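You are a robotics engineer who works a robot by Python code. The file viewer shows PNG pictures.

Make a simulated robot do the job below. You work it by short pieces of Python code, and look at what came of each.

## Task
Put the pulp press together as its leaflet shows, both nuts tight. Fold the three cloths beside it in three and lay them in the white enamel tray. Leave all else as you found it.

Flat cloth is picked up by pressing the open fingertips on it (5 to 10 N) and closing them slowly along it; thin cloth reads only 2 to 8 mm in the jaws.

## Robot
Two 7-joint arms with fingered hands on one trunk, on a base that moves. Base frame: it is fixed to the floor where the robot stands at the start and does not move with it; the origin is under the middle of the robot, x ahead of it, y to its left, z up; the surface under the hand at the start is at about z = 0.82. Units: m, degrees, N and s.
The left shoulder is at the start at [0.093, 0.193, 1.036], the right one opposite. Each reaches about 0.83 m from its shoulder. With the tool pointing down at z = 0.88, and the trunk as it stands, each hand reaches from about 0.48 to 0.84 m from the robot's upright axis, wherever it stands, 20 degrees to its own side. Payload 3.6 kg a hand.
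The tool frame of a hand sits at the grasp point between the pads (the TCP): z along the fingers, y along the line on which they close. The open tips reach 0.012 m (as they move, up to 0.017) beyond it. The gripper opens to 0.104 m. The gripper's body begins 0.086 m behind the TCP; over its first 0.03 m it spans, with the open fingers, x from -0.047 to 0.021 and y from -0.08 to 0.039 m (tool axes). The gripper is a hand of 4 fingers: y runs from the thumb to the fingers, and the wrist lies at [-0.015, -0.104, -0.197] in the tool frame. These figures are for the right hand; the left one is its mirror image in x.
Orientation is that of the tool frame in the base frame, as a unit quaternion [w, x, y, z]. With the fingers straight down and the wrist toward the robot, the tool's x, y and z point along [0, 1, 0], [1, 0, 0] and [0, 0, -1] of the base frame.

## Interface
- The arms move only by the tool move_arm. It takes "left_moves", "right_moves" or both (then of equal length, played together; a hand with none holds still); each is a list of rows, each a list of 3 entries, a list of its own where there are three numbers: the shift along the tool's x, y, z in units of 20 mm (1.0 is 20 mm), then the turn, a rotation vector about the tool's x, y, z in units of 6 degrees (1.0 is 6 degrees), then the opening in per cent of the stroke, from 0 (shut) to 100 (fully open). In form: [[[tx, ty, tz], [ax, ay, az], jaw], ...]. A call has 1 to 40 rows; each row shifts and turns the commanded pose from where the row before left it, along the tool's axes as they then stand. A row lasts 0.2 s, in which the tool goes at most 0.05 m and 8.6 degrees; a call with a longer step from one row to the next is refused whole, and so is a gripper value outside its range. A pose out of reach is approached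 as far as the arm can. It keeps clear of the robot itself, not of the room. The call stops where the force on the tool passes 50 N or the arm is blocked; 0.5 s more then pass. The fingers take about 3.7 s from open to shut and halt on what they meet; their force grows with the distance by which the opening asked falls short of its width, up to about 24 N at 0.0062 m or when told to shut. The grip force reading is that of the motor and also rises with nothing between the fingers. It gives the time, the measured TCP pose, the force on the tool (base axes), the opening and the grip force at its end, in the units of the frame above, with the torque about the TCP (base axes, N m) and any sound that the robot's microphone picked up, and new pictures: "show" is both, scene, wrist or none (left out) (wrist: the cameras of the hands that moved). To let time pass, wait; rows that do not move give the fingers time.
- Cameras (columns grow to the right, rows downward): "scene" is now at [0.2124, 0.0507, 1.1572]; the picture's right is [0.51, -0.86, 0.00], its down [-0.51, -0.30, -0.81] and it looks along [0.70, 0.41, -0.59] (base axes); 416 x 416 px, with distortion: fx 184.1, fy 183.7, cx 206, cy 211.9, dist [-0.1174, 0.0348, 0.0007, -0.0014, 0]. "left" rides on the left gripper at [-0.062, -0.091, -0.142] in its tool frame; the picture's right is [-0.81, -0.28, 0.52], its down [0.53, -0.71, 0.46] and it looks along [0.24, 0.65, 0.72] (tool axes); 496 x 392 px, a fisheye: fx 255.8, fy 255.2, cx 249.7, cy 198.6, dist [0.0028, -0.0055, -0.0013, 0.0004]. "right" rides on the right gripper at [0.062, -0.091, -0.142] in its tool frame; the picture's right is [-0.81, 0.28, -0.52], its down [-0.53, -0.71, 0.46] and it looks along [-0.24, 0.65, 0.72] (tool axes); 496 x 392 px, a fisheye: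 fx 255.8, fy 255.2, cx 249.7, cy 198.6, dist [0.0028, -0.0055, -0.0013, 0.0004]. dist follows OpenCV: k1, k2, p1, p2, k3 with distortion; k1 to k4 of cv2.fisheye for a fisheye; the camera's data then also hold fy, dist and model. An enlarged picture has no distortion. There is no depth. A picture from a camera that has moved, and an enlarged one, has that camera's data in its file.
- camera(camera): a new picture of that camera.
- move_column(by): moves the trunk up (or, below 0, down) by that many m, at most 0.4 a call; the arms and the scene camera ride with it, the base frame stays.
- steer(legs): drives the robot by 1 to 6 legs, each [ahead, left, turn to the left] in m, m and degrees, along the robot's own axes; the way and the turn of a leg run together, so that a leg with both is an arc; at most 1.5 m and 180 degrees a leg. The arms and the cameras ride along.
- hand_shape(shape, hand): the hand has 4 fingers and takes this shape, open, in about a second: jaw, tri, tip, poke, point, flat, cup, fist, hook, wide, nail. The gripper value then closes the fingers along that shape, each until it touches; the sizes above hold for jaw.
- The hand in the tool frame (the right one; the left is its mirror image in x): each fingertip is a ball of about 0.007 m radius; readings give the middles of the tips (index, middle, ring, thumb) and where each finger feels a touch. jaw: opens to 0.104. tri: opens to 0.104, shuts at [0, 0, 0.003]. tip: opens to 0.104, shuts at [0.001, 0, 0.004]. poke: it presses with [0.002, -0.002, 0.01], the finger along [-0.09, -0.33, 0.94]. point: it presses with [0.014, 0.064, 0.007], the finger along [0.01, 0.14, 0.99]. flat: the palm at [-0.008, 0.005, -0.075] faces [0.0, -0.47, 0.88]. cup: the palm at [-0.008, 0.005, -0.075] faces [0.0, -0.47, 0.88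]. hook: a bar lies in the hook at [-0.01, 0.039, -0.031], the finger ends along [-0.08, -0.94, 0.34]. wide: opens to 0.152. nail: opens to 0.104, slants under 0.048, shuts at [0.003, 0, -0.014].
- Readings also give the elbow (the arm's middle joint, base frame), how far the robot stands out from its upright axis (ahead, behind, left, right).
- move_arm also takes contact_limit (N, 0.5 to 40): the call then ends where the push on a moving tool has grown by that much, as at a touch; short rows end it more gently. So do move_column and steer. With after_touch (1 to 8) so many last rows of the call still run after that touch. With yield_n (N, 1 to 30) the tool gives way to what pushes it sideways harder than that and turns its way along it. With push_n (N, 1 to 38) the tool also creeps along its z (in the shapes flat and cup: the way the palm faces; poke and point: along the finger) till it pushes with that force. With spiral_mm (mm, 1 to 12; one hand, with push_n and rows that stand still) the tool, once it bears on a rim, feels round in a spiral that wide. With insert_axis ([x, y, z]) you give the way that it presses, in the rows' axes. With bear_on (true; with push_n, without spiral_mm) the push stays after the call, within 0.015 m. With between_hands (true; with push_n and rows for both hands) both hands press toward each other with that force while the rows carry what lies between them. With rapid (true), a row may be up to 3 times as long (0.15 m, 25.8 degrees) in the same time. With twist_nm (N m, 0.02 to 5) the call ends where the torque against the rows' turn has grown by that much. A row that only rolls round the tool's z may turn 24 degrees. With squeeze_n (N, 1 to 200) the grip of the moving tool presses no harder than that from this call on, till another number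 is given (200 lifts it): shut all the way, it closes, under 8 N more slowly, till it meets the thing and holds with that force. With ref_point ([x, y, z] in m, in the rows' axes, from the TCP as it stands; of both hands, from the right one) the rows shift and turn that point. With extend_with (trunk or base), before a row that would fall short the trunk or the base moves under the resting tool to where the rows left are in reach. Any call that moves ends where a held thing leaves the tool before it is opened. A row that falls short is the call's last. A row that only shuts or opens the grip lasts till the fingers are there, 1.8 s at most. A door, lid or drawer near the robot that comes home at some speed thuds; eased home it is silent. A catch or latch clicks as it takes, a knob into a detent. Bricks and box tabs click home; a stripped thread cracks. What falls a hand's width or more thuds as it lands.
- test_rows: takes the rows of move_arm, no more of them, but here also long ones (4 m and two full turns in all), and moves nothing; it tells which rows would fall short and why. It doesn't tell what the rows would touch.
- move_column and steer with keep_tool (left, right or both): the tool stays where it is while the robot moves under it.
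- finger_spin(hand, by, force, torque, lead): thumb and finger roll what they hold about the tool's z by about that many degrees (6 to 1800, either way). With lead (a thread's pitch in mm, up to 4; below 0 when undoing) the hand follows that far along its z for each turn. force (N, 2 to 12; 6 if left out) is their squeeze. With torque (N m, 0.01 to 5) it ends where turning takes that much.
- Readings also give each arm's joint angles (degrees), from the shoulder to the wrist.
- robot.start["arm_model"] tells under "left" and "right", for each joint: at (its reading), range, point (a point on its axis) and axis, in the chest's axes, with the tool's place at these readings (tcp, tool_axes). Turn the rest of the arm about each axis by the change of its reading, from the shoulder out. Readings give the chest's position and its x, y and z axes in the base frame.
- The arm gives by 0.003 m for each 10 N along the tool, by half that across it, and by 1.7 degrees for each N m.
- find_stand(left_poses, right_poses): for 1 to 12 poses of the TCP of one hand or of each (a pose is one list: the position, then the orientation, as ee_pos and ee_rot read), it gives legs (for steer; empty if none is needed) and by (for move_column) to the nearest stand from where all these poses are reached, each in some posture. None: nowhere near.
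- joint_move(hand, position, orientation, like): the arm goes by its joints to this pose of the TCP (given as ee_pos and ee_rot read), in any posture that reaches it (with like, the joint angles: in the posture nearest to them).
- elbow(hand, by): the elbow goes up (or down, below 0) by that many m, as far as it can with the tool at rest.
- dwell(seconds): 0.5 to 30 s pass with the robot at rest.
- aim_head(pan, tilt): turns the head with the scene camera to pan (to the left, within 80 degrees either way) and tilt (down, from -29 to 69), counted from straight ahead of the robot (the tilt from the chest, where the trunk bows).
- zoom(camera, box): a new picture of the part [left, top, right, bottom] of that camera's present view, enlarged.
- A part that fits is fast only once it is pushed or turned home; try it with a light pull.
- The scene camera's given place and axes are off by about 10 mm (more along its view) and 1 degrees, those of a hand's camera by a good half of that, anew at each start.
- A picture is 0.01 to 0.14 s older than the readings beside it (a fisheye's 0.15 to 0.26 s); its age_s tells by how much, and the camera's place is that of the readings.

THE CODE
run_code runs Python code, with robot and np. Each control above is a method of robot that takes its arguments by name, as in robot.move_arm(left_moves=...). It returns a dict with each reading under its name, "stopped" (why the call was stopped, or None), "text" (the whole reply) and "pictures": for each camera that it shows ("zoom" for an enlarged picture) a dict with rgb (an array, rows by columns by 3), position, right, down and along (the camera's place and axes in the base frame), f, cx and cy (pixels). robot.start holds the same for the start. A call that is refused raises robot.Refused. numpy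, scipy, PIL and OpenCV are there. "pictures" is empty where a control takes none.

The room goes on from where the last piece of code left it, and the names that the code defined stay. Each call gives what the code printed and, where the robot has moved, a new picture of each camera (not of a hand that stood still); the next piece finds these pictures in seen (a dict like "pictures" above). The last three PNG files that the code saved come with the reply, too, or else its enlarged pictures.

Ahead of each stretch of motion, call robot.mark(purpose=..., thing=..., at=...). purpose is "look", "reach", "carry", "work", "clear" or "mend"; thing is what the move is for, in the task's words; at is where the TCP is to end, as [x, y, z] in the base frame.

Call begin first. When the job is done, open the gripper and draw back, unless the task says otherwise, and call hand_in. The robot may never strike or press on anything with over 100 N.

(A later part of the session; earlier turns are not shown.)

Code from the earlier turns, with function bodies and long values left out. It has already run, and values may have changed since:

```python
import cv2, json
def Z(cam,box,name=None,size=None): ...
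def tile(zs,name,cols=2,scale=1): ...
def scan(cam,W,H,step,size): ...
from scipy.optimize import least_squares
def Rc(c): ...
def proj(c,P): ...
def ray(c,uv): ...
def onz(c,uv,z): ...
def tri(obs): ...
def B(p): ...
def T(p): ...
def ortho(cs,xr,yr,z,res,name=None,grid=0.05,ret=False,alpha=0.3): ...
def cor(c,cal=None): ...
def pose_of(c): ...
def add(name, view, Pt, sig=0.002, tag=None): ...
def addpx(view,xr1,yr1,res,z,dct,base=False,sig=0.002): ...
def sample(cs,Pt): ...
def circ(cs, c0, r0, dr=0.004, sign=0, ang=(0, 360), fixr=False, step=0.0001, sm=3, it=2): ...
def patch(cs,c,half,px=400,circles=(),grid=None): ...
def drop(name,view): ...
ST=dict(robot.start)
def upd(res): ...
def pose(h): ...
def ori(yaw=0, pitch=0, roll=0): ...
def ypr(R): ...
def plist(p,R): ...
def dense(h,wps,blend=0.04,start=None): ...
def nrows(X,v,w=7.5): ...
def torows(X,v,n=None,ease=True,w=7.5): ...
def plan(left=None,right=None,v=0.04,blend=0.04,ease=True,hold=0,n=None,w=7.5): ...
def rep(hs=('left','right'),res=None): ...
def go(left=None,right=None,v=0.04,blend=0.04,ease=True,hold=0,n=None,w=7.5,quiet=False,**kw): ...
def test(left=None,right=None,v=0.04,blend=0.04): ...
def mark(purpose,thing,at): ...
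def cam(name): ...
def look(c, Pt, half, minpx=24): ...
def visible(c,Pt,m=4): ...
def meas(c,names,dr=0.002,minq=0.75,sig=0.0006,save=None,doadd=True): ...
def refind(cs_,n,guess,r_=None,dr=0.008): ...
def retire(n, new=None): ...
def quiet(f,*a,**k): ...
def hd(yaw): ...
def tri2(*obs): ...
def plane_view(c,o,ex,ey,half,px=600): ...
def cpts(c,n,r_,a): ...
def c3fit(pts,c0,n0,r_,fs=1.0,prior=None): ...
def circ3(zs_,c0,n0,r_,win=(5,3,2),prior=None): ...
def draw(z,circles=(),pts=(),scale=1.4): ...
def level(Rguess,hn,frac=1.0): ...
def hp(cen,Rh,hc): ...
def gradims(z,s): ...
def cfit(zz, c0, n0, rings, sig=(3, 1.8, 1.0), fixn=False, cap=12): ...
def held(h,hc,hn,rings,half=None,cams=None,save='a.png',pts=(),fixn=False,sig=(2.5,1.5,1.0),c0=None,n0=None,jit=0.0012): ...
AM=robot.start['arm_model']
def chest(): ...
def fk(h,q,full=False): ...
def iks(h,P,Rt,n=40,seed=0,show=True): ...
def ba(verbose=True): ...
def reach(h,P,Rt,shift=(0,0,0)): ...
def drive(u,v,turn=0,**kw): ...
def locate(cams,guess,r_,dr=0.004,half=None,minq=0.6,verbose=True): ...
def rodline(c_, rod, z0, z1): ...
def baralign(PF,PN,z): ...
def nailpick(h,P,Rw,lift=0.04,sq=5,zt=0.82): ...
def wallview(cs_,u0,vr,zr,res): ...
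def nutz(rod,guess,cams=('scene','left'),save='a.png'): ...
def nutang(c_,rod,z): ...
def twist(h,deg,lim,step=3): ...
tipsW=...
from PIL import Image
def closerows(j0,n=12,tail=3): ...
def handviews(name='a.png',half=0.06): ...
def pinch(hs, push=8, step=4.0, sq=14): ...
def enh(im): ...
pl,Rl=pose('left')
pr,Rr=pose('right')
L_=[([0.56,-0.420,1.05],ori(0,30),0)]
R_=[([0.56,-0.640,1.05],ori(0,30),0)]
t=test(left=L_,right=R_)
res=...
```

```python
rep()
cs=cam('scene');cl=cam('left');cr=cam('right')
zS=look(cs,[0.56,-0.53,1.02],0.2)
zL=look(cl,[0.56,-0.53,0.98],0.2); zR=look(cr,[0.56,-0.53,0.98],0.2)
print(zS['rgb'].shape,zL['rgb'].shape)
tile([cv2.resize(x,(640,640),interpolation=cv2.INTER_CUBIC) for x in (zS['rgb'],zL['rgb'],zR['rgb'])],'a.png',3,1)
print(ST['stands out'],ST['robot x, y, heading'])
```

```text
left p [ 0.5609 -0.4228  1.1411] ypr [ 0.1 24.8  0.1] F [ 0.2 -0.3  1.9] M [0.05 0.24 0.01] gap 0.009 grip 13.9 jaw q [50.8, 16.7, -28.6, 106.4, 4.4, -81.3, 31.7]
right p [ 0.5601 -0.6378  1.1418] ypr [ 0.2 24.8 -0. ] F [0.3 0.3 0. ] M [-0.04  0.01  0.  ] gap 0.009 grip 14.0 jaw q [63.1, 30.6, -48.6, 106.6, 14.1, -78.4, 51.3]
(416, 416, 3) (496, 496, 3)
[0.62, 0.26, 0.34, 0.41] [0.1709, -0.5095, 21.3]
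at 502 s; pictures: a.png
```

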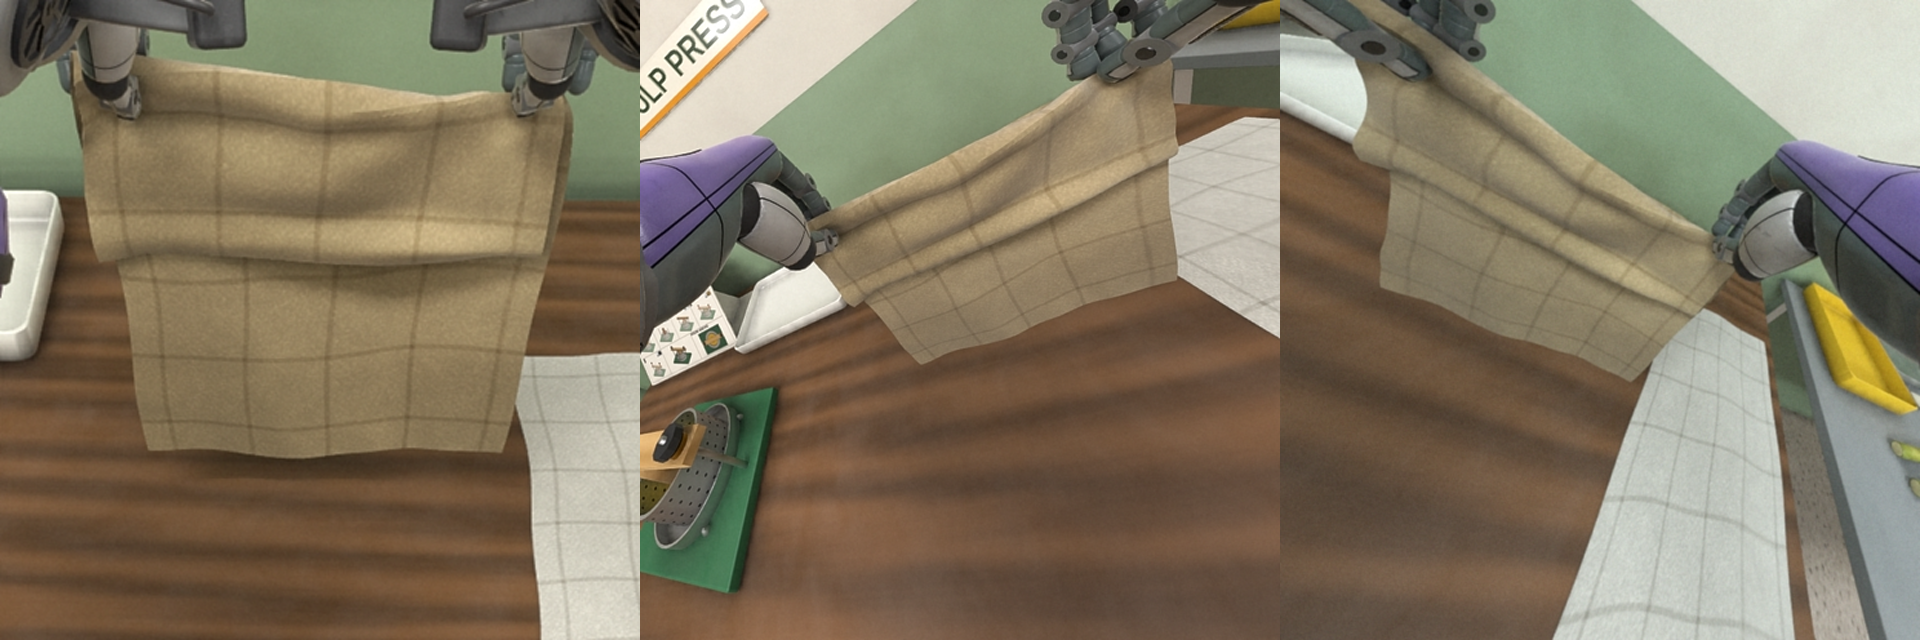

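```python
sS=416/640; sH=496/640
S_=lambda x,y:(zS,(x*sS,y*sS)); L__=lambda x,y:(zL,((x-640)*sH,y*sH)); R__=lambda x,y:(zR,((x-1280)*sH,y*sH))
print('long L',tri2(S_(149,451),L__(922,364),R__(1381,286)))
print('long R',tri2(S_(502,452),L__(1177,279),R__(1634,382)))
print('short L',tri2(S_(100,262),L__(849,305),R__(1361,160)))
print('short R',tri2(S_(547,255),L__(1178,155)))
print('top L',tri2(S_(74,55),R__(1355,-5)))
# reach at the tray from a stand u_r
for ur in(0.22,0.25):
    sh=(ur+0.026,0.454,0)
    print(ur,[reach('left',[u,0.025,z],ori(0,p),sh) for u,z,p in((0.775,1.09,25),(0.915,0.95,35),(0.915,0.95,25),(0.80,0.86,15),(0.80,0.86,25))])
```

```text
long L (array([ 0.56379748, -0.39548726,  0.8812259 ]), [0.0004, 0.0009, 0.001])
long R (array([ 0.55748361, -0.67686989,  0.88754674]), [0.0019, 0.0014, 0.003])
short L (array([ 0.56463622, -0.38718059,  1.04384179]), [0.0024, 0.0036, 0.0014])
short R (array([ 0.55764637, -0.66953959,  1.05276832]), [0.0012, 0.0012])
top L (array([ 0.55747041, -0.40126577,  1.16111039]), [0.0008, 0.0008])
0.22 [0.384, 0.555, 0.559, 0.511, 0.507]
0.25 [0.356, 0.529, 0.532, 0.487, 0.485]
at 502 s; pictures: none, as the robot has not moved
```

```python
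cc=cor(cs); im=cv2.resize(cs['rgb'],(1248,1248),interpolation=cv2.INTER_CUBIC)
for h in('left','right'):
    J=fk(h,ST[h+'_joint angles'],True)[2]
    for t_ in np.linspace(0,1,6):
        P=J[3]+(J[5]-J[3])*t_; 
        d=B(P)-np.array(cc['position']); d/=np.linalg.norm(d); e1=np.cross(d,[0,0,1]); e1/=np.linalg.norm(e1); e2=np.cross(d,e1)
        an=np.linspace(0,2*np.pi,40)
        uv=proj(cc,B(P)+0.05*(np.cos(an)[:,None]*e1+np.sin(an)[:,None]*e2))*3
        cv2.polylines(im,[np.nan_to_num(uv).astype(np.int32)],True,(255,255,0),1)
Image.fromarray(im).save('a.png')
```

```text
at 502 s; pictures: a.png
```

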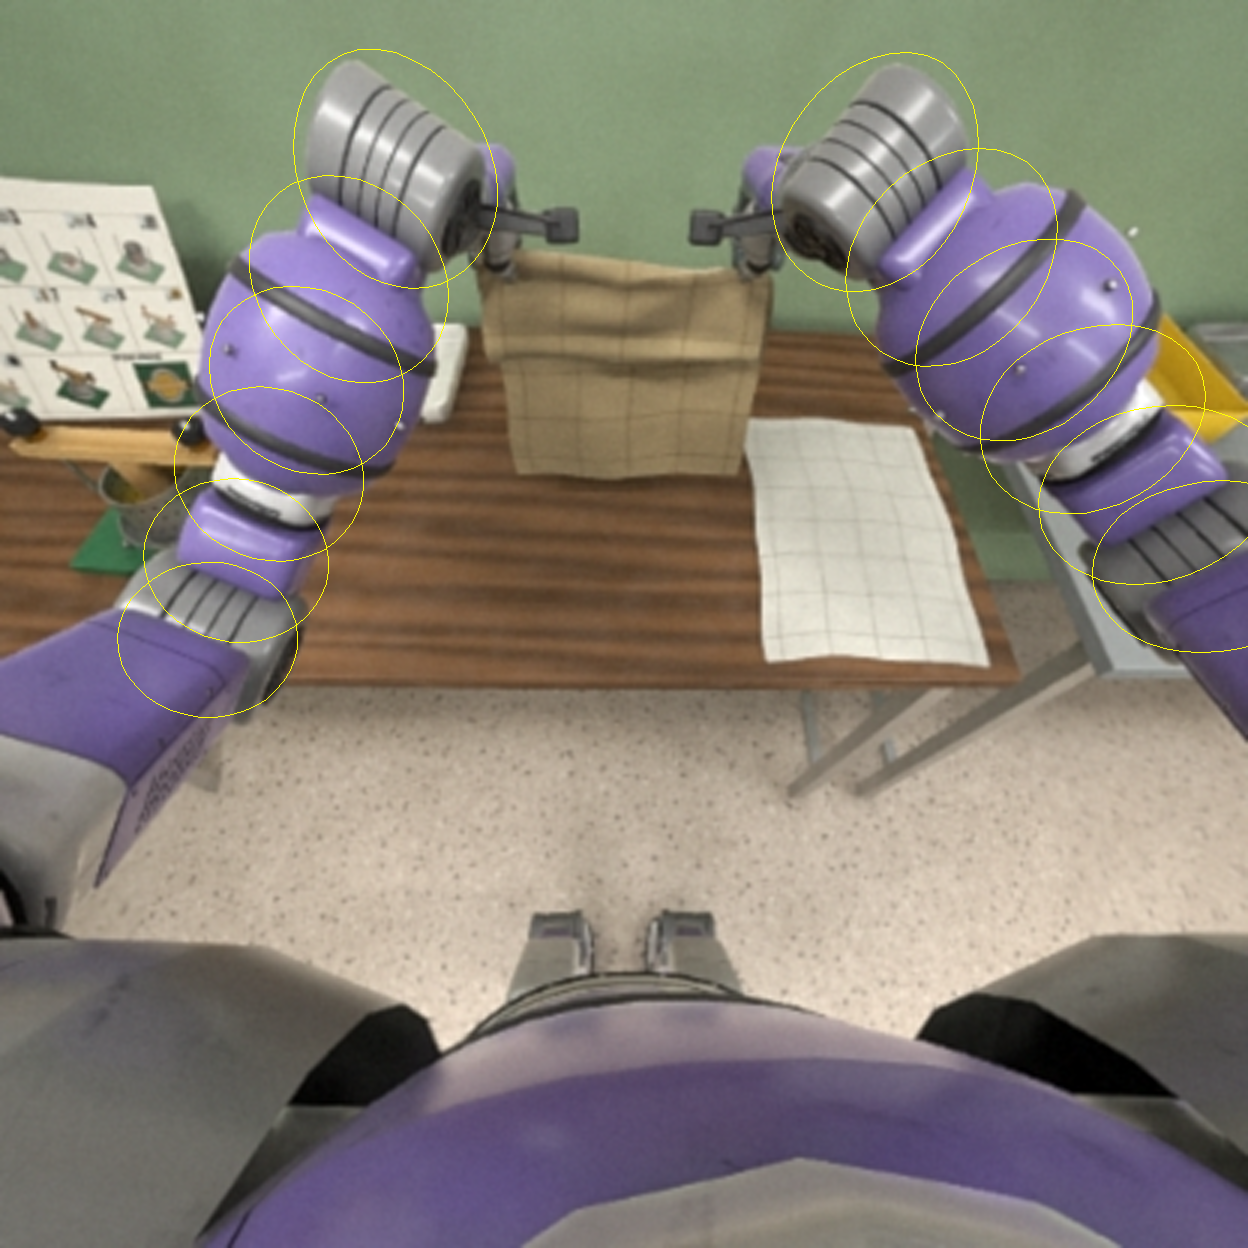

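```python
BAR=np.array([[0.527+0.029*t,-0.065+0.277*t,0.974] for t in np.linspace(0,1,20)]); BAR=np.r_[BAR+[0.022,0,0],BAR-[0.022,0,0],BAR]
NUT=np.array([[c[0]+r*np.cos(a),c[1]+r*np.sin(a),1.008] for c in((0.530,-0.038),(0.553,0.185)) for r in(0,0.025) for a in np.linspace(0,6.28,9)])
OBS=np.r_[BAR,NUT]
def clearance(h,q,shift=(0,0,0)):
    P,Rt,J=fk(h,q,True); J=J+shift; P=P+shift; w,e=J[5],J[3]; d=(e-w)/np.linalg.norm(e-w)
    sp=[(w+d*s,0.066 if 0.07<s<0.14 else 0.052) for s in np.arange(0,0.3,0.02)]+[(e,0.065)]
    sp+=[(P+Rt.apply([0.062 if h=='right' else -0.062,-0.091,-0.142]),0.03),(P+Rt.apply([0,-0.06,-0.13]),0.05)]
    return min(np.linalg.norm(OBS-c,axis=1).min()-r for c,r in sp)
def ikloc(h,q0,P,Rt,elbz=None):
    q0=np.array(q0,float)
    def f(q):
        F=fk(h,q,True); r=[(F[0]-P)*1000,(F[1].inv()*Rt).as_rotvec()*300,(q-q0)*0.01]
        if elbz is not None: r.append([(F[2][3][2]-elbz)*100])
        return np.concatenate(r)
    s=least_squares(f,q0); return s.x
def simpath(h,q,path,shift):
    for P,Rt in path:
        q=ikloc(h,q,np.array(P)-shift,Rt); F=fk(h,q,True)
        print(np.round(P,3),'q',np.round(q).astype(int),'elb',np.round(F[2][3]+shift,3),'clr',round(clearance(h,q,shift),3),'err',round(np.linalg.norm(F[0]+shift-P),4))
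sh=np.array([0.21+0.026,0.45,0])
def laypath(v): return [([0.772,v,1.095],ori(0,25)),([0.85,v,1.01],ori(0,28)),([0.916,v,0.95],ori(0,28)),([0.865,v,0.91],ori(0,18)),([0.81,v,0.86],ori(0,8)),([0.78,v,0.885],ori(0,8))]
for dz in(0,0.06,0.12):
    q=ikloc('left',ST['left_joint angles'],*pose('left'),elbz=1.10+dz); print('dz',dz,np.round(q)); simpath('left',q,laypath(0.025),sh)
simpath('right',ST['right_joint angles'],laypath(-0.191),sh)
```

```text
dz 0 [ 51.  17. -29. 106.   4. -81.  32.]
[0.772 0.025 1.095] q [ 42  19 -30 111   1 -78  35] elb [0.408 0.195 1.072] clr 0.072 err 0.0
[0.85  0.025 1.01 ] q [ 44  14 -32  85  -6 -52  38] elb [0.416 0.172 1.071] clr 0.048 err 0.0
[0.916 0.025 0.95 ] q [ 53   6 -32  51 -11 -31  42] elb [0.457 0.128 1.103] clr 0.054 err 0.0
[0.865 0.025 0.91 ] q [ 48   9 -34  61  -2 -43  36] elb [0.435 0.144 1.083] clr 0.037 err 0.0
[0.81  0.025 0.86 ] q [ 43  11 -35  66   4 -51  34] elb [0.414 0.153 1.065] clr 0.011 err 0.0
[0.78  0.025 0.885] q [ 38  14 -34  80   3 -59  35] elb [0.392 0.172 1.053] clr 0.019 err 0.0
dz 0.06 [ 63.  31. -48. 106.  14. -78.  51.]
[0.772 0.025 1.095] q [ 56  33 -50 111   8 -76  55] elb [0.433 0.261 1.135] clr 0.108 err 0.0
[0.85  0.025 1.01 ] q [ 55  25 -53  85  -2 -53  58] elb [0.441 0.222 1.116] clr 0.063 err 0.0
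[0.916 0.025 0.95 ] q [ 60  13 -54  51  -6 -33  61] elb [0.472 0.157 1.128] clr 0.059 err 0.0
[0.865 0.025 0.91 ] q [ 56  17 -57  61   5 -43  55] elb [0.456 0.18  1.114] clr 0.042 err 0.0
[0.81  0.025 0.86 ] q [ 53  20 -58  66  12 -49  52] elb [0.44  0.192 1.1  ] clr 0.019 err 0.0
[0.78  0.025 0.885] q [ 50  25 -58  80  12 -57  54] elb [0.424 0.219 1.097] clr 0.018 err 0.0
dz 0.12 [ 77.  38. -67. 106.  20. -74.  65.]
[0.772 0.025 1.095] q [ 71  40 -70 111  14 -73  70] elb [0.451 0.289 1.196] clr 0.143 err 0.0
[0.85  0.025 1.01 ] q [ 66  31 -73  85   2 -53  74] elb [0.463 0.245 1.163] clr 0.079 err 0.0
[0.916 0.025 0.95 ] q [ 67  16 -73  51  -2 -34  76] elb [0.486 0.172 1.155] clr 0.071 err 0.0
[0.865 0.025 0.91 ] q [ 65  21 -76  61  10 -41  70] elb [0.475 0.196 1.148] clr 0.052 err 0.0
[0.81  0.025 0.86 ] q [ 63  23 -79  66  19 -46  66] elb [0.463 0.207 1.136] clr 0.029 err 0.0
[0.78  0.025 0.885] q [ 62  29 -78  80  17 -54  69] elb [0.452 0.238 1.141] clr 0.032 err 0.0
[ 0.772 -0.191  1.095] q [ 56  33 -50 111   8 -76  55] elb [ 0.434 -0.428  1.136] clr 0.179 err 0.0
[ 0.85  -0.191  1.01 ] q [ 55  26 -54  85  -2 -54  59] elb [ 0.442 -0.39   1.117] clr 0.161 err 0.0
[ 0.916 -0.191  0.95 ] q [ 60  14 -55  52  -6 -33  61] elb [ 0.473 -0.325  1.128] clr 0.164 err 0.0
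[ 0.865 -0.191  0.91 ] q [ 56  18 -57  61   5 -43  55] elb [ 0.457 -0.347  1.115] clr 0.155 err 0.0
[ 0.81  -0.191  0.86 ] q [ 52  20 -59  66  12 -49  52] elb [ 0.441 -0.359  1.1  ] clr 0.135 err 0.0
[ 0.78  -0.191  0.885] q [ 50  25 -58  80  12 -57  55] elb [ 0.425 -0.387  1.097] clr 0.112 err 0.0
at 502 s; pictures: none, as the robot has not moved
```

```python
mark('carry','beige cloth',[0.80,0.025,1.14])
res=upd(robot.elbow(hand='left',by=0.14)); rep(['left'],res)
print(np.round(fk('left',ST['left_joint angles'],True)[2][3],3))
if not res['stopped']:
    res=drive(0.215,-0.087)
cs=cam('scene');cl=cam('left');cr=cam('right')
zs=[look(cs,[0.85,v,0.84],0.13) for v in (-0.2,-0.083,0.04)]
ortho(zs,(0.68,1.02),(-0.32,0.16),0.854,0.0005,'a.png',grid=0.02,alpha=0.12);
```

```text
left p [ 0.5608 -0.4227  1.144 ] ypr [ 0.3 24.9  0.2] F [-0.1 -0.3  1.3] M [0.05 0.14 0.02] gap 0.009 grip 14.0 jaw q [80.7, 39.0, -72.3, 106.4, 22.0, -72.8, 68.4]
t 503.5 stopped: None | []
[ 0.233 -0.165  1.236]
robot at [ 0.217 -0.092] 0.1
left p [0.8004 0.0164 1.1441] ypr [ 0.1 24.8  0.1] F [ 0.  -0.8  1.2] M [0.11 0.14 0.07] gap 0.009 grip 13.6 jaw q [80.6, 39.0, -72.2, 106.4, 22.0, -72.9, 68.3]
right p [ 0.7993 -0.1986  1.1448] ypr [-0.  25.   0.1] F [-0.1  0.4 -0.3] M [-0.04 -0.05 -0.02] gap 0.009 grip 14.0 jaw q [63.3, 30.7, -48.7, 106.7, 14.1, -78.5, 51.4]
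t 508.0 stopped: None | []
at 509 s; pictures: scene, right, left, a.png
```

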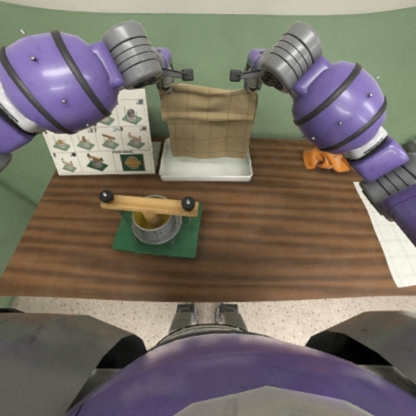

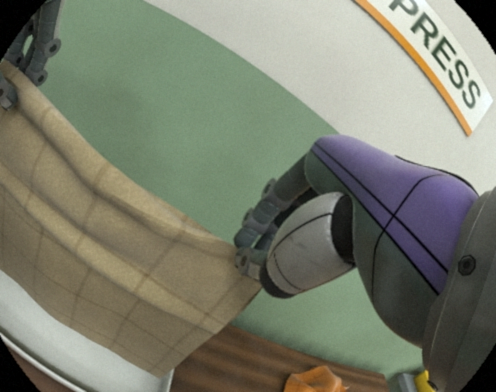

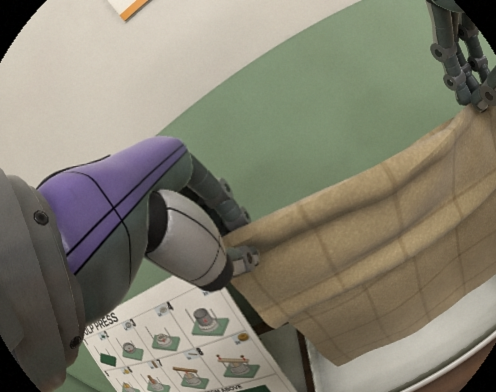

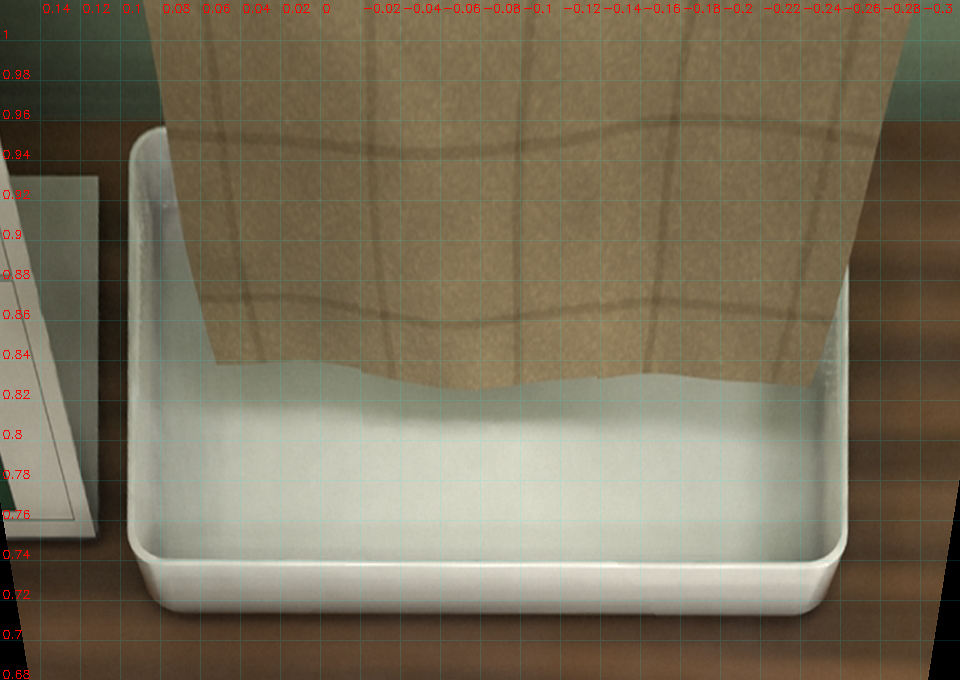

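```python
def both(path,vl,vr,jaw=0):
    return dict(left=[([p[0],vl,p[1]],ori(0,p[2]),p[3] if len(p)>3 else jaw) for p in path],right=[([p[0],vr,p[1]],ori(0,p[2]),p[3] if len(p)>3 else jaw) for p in path])
vl,vr=0.030,-0.185
mark('work','beige cloth',[0.918,vl,0.952])
kw=both([(0.772,1.105,25),(0.785,1.078,25),(0.918,0.952,28)],vl,vr)
t=robot.test_rows(**plan(**kw,v=0.016,blend=0.02))['text']; print(t.split('\n')[0])
if 'every row' in t:
    res=go(**kw,v=0.016,blend=0.02)
print('clr',clearance('left',ST['left_joint angles']))
def trayviews(name='a.png'):
    global cs,cl,cr,zS,zL,zR
    cs=cam('scene');cl=cam('left');cr=cam('right')
    zS=look(cs,[0.85,-0.083,0.86],0.19); zL=look(cl,[0.85,-0.1,0.85],0.15); zR=look(cr,[0.85,-0.06,0.85],0.15)
    tile([cv2.resize(x['rgb'],(640,640),interpolation=cv2.INTER_CUBIC) for x in (zS,zL,zR)],name,3,1)
trayviews()
zs=[look(cs,[0.85,v,0.84],0.11) for v in (-0.2,-0.083,0.04)]
ortho(zs,(0.70,1.0),(-0.29,0.13),0.826,0.0005,'b.png',grid=0.02,alpha=0.12);
```

```text
every row is in reach
left p [0.9178 0.0306 0.9519] ypr [-0.2 27.9  0.2] F [-0.3 -0.7  1.8] M [0.1  0.2  0.08] gap 0.009 grip 14.1 jaw q [67.8, 19.2, -75.0, 53.5, -1.0, -33.5, 76.5]
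right p [ 0.9184 -0.184   0.9522] ypr [ 0.1 28.   0. ] F [0.3 0.1 0.6] M [-0.03  0.09  0.01] gap 0.009 grip 13.2 jaw q [60.0, 11.5, -54.2, 51.4, -7.8, -34.5, 61.3]
t 513.1 stopped: None | ["left joints allow a turn about the tool's z of: [60.0, -50.0]", "right joints allow a turn about the tool's z of: [50.0, -30.0]"]
clr 0.0712567307247575
at 513 s; pictures: scene, right, left, a.png, b.png
```

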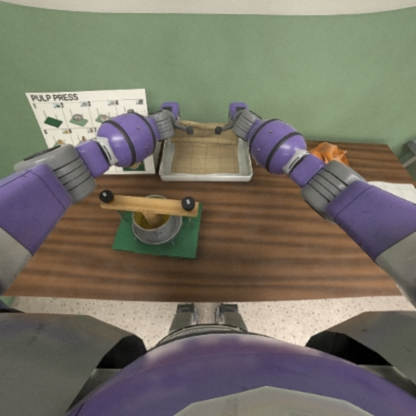

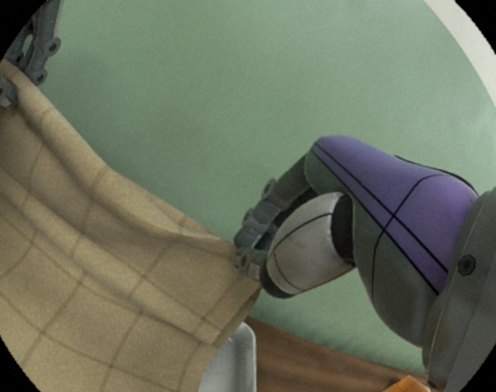

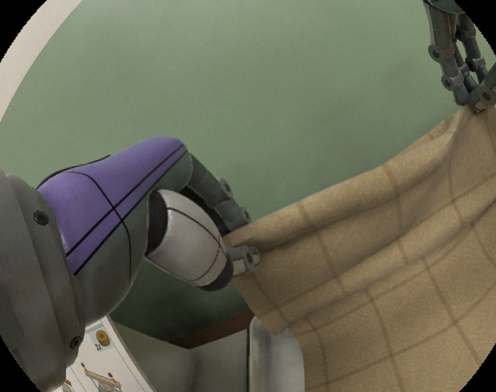

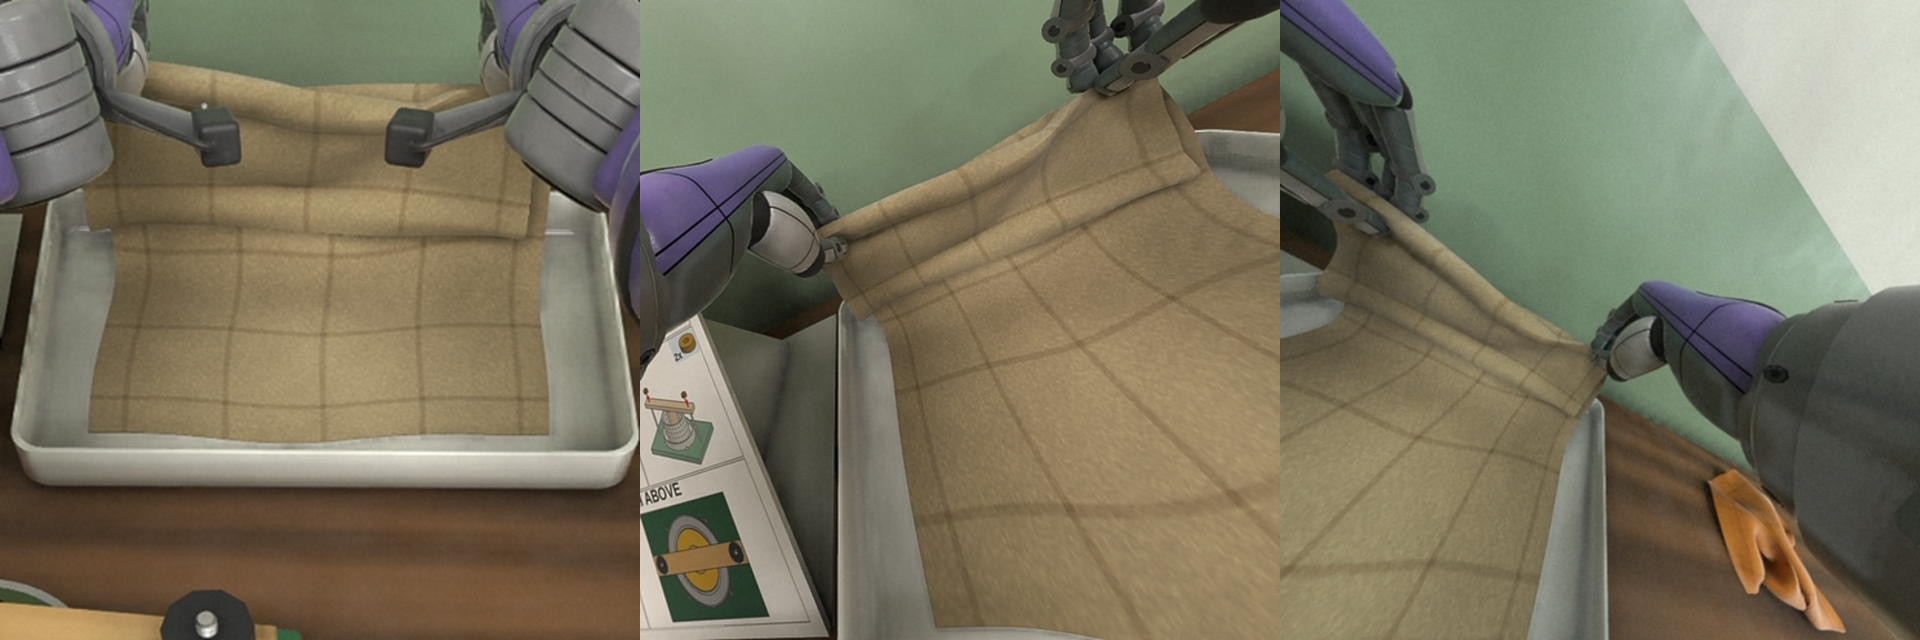

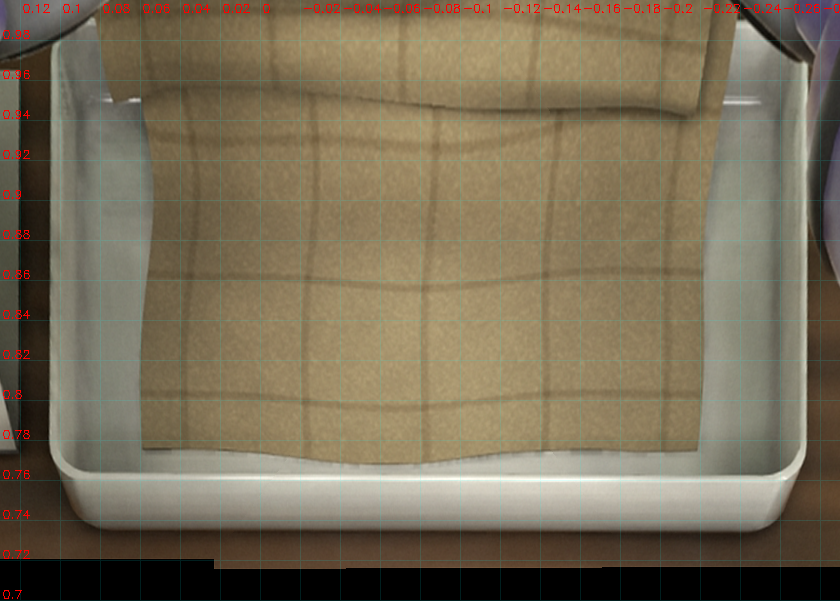

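```python
mark('work','beige cloth',[0.812,vl,0.86])
kw=both([(0.909,0.929,26),(0.86,0.897,17),(0.812,0.861,9)],vl,vr)
t=robot.test_rows(**plan(**kw,v=0.014,blend=0.02))['text']; print(t.split('\n')[0])
simpath('left',ST['left_joint angles'],[(w[0],w[1]) for w in kw['left']],np.zeros(3))
if 'every row' in t:
    res=go(**kw,v=0.014,blend=0.02)
print('clr',clearance('left',ST['left_joint angles']))
trayviews()
zs=[look(cs,[0.85,v,0.84],0.11) for v in (-0.2,-0.083,0.04)]
ortho(zs,(0.70,1.0),(-0.29,0.13),0.835,0.0005,'b.png',grid=0.02,alpha=0.12);
```

```text
every row is in reach
[0.909 0.03  0.929] q [ 66  18 -75  52  -1 -33  77] elb [0.485 0.172 1.151] clr 0.061 err 0.0
[0.86  0.03  0.897] q [ 65  23 -78  62  11 -40  71] elb [0.475 0.198 1.148] clr 0.044 err 0.0
[0.812 0.03  0.861] q [ 63  26 -80  68  18 -45  68] elb [0.464 0.211 1.14 ] clr 0.026 err 0.0
left p [0.8129 0.0295 0.8608] ypr [ 0.3  9.3 -0.2] F [ 0.1 -0.1  0.7] M [0.05 0.05 0.02] gap 0.009 grip 13.8 jaw q [63.5, 26.0, -81.8, 67.6, 17.7, -44.4, 69.9]
right p [ 0.8126 -0.1856  0.8611] ypr [-0.   8.9 -0.2] F [0.4 0.  0.2] M [-0.02  0.04  0.  ] gap 0.009 grip 13.9 jaw q [51.6, 18.1, -57.7, 66.1, 9.2, -49.7, 53.1]
t 516.5 stopped: None | ["left joints allow a turn about the tool's z of: [30.0, -70.0]", "right joints allow a turn about the tool's z of: [70.0, -40.0]"]
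clr 0.026793691635160724
at 516 s; pictures: scene, right, left, a.png, b.png
```

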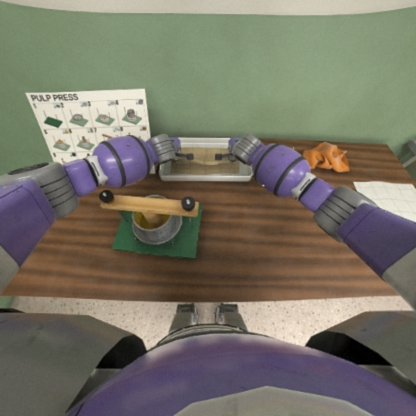

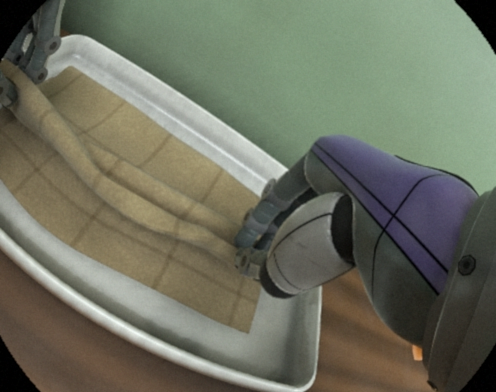

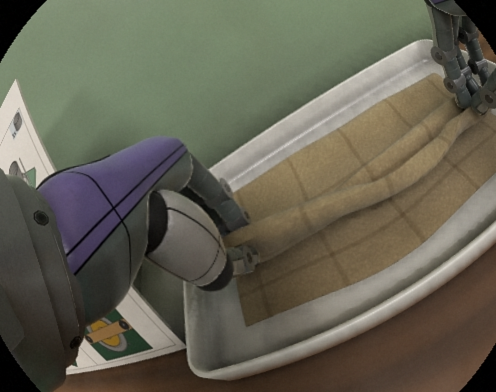

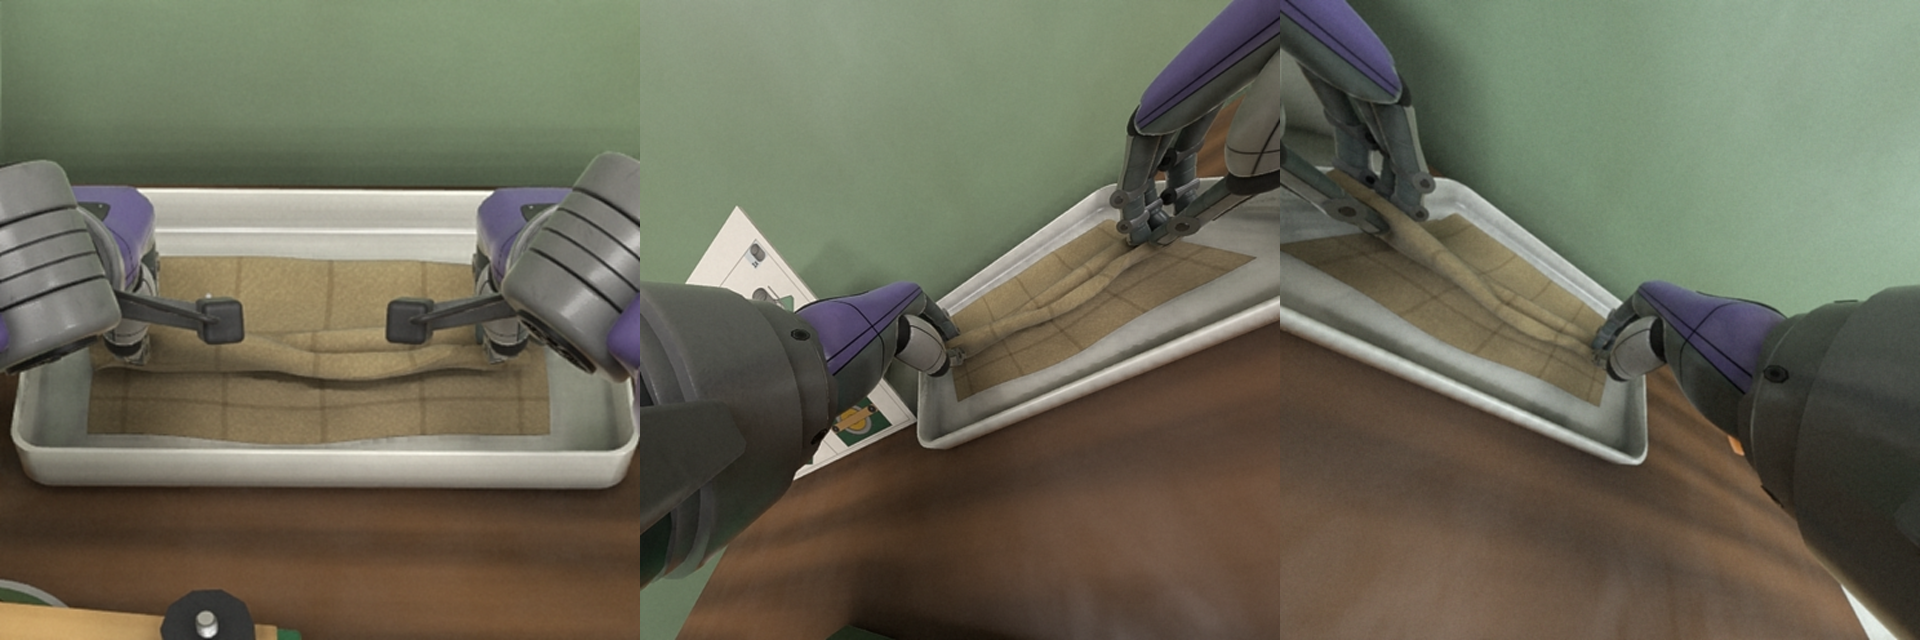

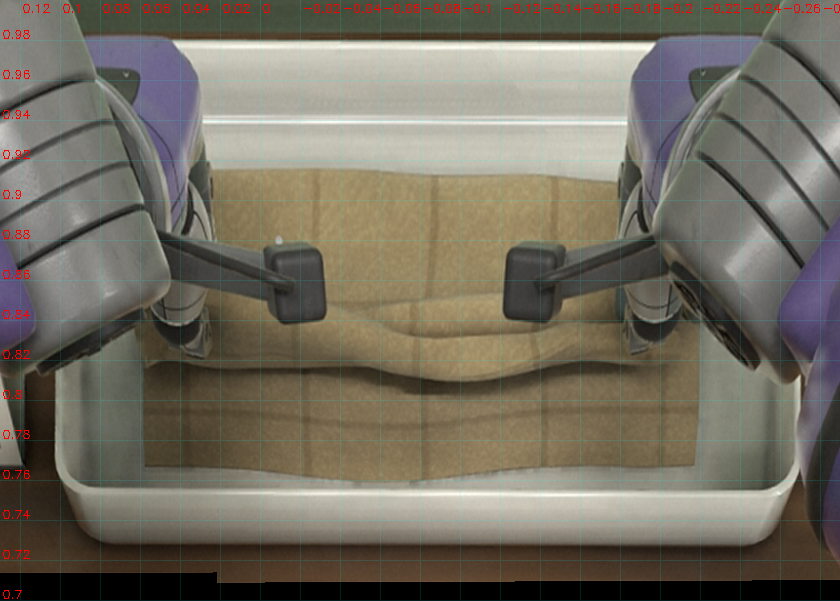

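```python
mark('work','beige cloth',[0.801,vl,0.853])
kw=both([(0.801,0.853,3)],vl,vr)
res=go(**kw,v=0.006,quiet=True)
mark('clear','beige cloth',[0.785,vl,0.91])
kw=both([(0.789,0.857,0,34)],vl,vr)
res=go(**kw,n=7,ease=False,contact_limit=6)
print('clr',clearance('left',ST['left_joint angles']))
trayviews()
```

```text
left p [0.7889 0.0302 0.8569] ypr [-0.1 -0.1 -0.2] F [ 0.5 -0.1  0. ] M [0.05 0.05 0.02] gap 0.0348 grip 0.0 jaw q [65.8, 26.5, -82.5, 68.3, 32.1, -49.0, 60.4]
right p [ 0.7892 -0.1851  0.8574] ypr [-0.1 -0.1  0.2] F [ 0.3 -0.  -0.1] M [-0.    0.02  0.  ] gap 0.0333 grip 0.1 jaw q [53.0, 18.3, -57.3, 66.9, 19.5, -57.0, 47.0]
t 519.8 stopped: None | ["left joints allow a turn about the tool's z of: [30.0, -70.0]", "right joints allow a turn about the tool's z of: [60.0, -70.0]"]
clr 0.03870912344225631
at 520 s; pictures: scene, right, left, a.png
```

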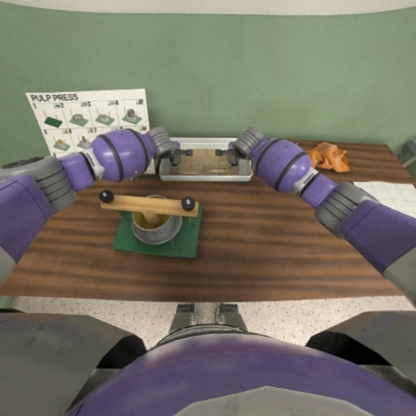

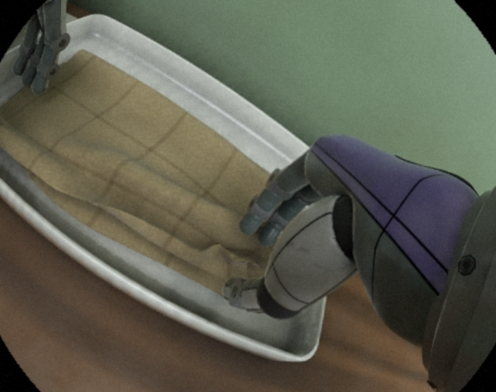

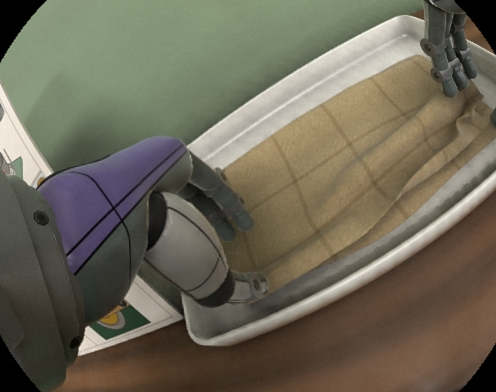

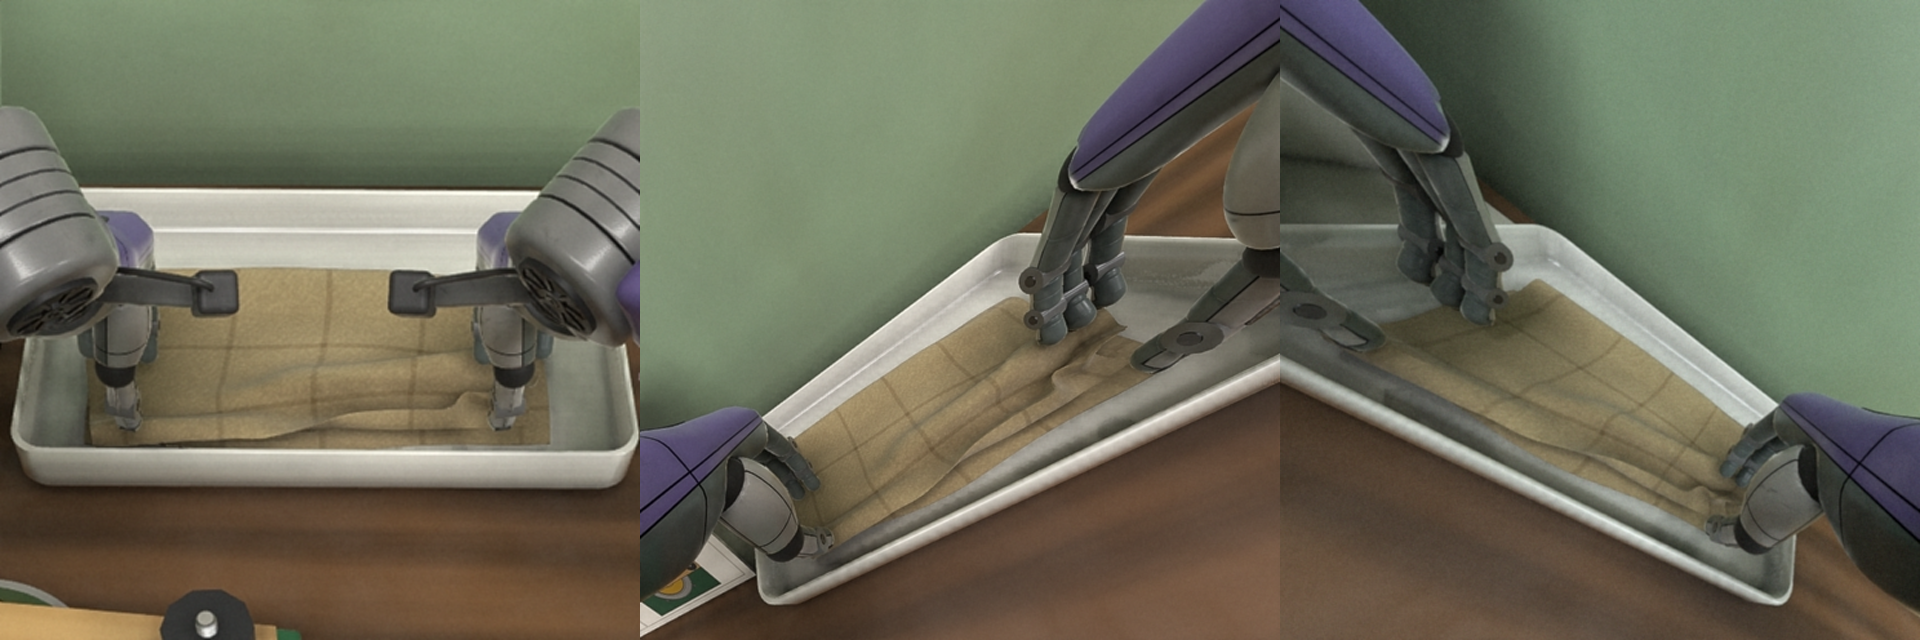

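```python
a=look(cl,[0.795,-0.17,0.84],0.06); b=look(cr,[0.795,-0.14,0.84],0.06); c=look(cs,[0.795,-0.15,0.84],0.07); d=look(cr,[0.79,0.0,0.84],0.06)
tile([enh(cv2.resize(x['rgb'],(800,800),interpolation=cv2.INTER_CUBIC)) for x in (a,b,c,d)],'a.png',2,1)
print(np.round(tipsW('right'),4))
```

```text
[[ 0.8139 -0.1795  0.854 ]
 [ 0.8149 -0.1963  0.8534]
 [ 0.8148 -0.2115  0.8572]
 [ 0.7643 -0.1851  0.8544]]
at 520 s; pictures: a.png
```

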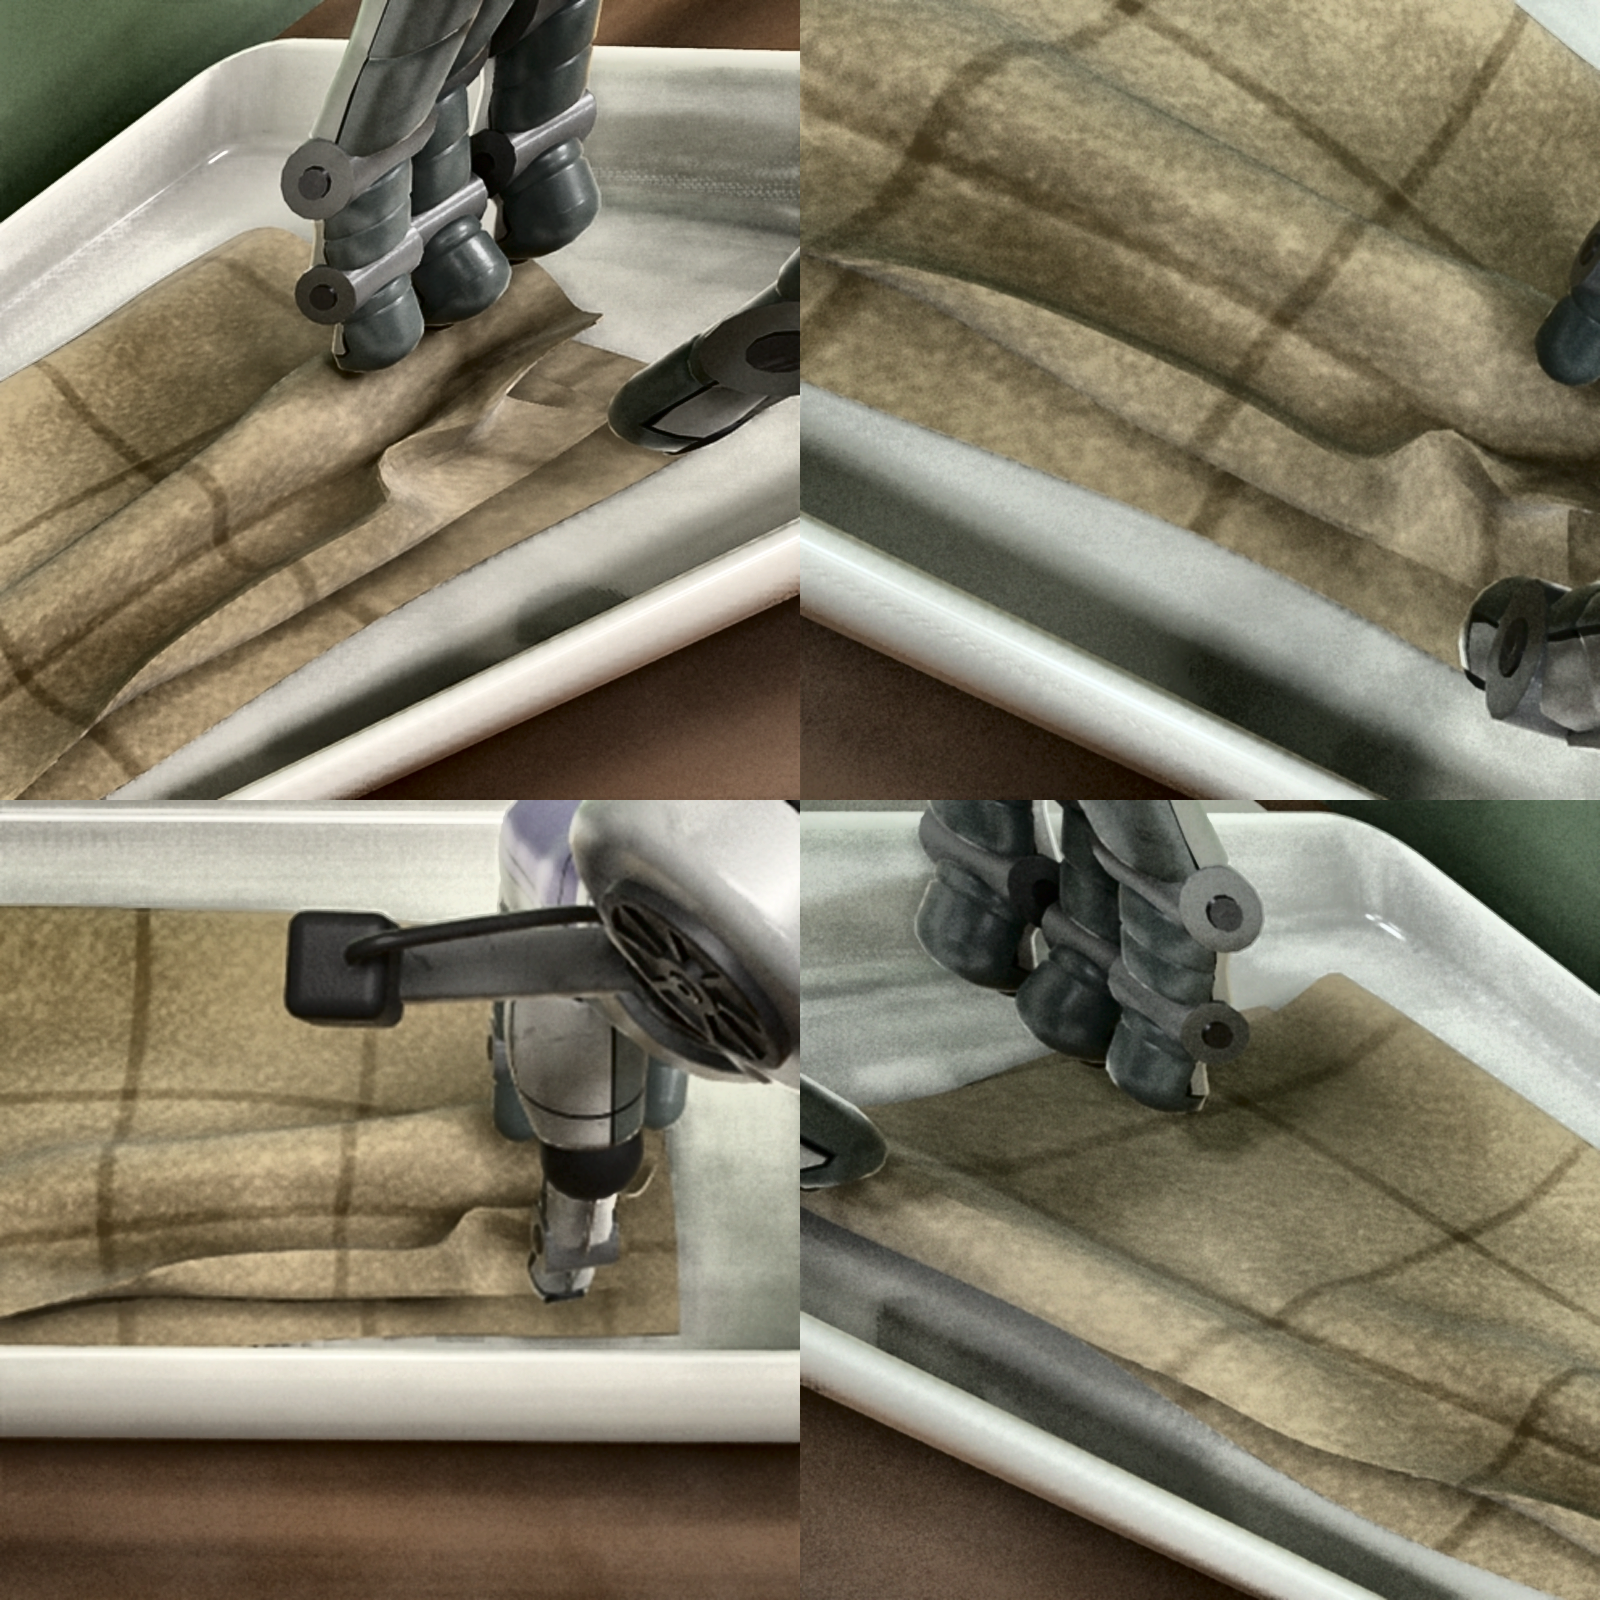

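```python
sa=496/800; ss=416/800
A_=lambda x,y:(a,(x*sa,y*sa)); B_=lambda x,y:(b,((x-800)*sa,y*sa)); C_=lambda x,y:(c,(x*ss,(y-800)*ss))
print('near ridge bump',tri2(A_(388,445),B_(1445,430),C_(475,1210)))
print('grid cross on far ridge near flank',tri2(A_(222,535),B_(1278,318),C_(345,1215)))
print('grid cross beyond far ridge',tri2(A_(183,462),B_(1395,203),C_(360,1108)))
print('near ridge top @line',tri2(A_(272,560),B_(1240,388),C_(342,1252)))
print('near ridge foot @line',tri2(A_(318,590),B_(1210,470),C_(343,1297)))
print('bottom edge @line',tri2(A_(367,624),B_(1190,528),C_(345,1337)))
print('far ridge top @line',tri2(A_(207,485),B_(1365,228),C_(352,1150)))
```

```text
near ridge bump (array([ 0.79687611, -0.16873627,  0.83777692]), [0.0004, 0.0004, 0.0])
grid cross on far ridge near flank (array([ 0.80418967, -0.13690146,  0.82827115]), [0.0005, 0.0006, 0.0006])
grid cross beyond far ridge (array([ 0.8264069 , -0.14165107,  0.84079509]), [0.0029, 0.0021, 0.0011])
near ridge top @line (array([ 0.78838885, -0.13621504,  0.83200693]), [0.0008, 0.0008, 0.0004])
near ridge foot @line (array([ 0.77619978, -0.13750371,  0.82952377]), [0.0015, 0.0023, 0.0017])
bottom edge @line (array([ 0.76634287, -0.13880037,  0.82655959]), [0.0002, 0.0025, 0.0027])
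far ridge top @line (array([ 0.81656412, -0.13963203,  0.83958178]), [0.0028, 0.0041, 0.0015])
at 520 s; pictures: none, as the robot has not moved
```

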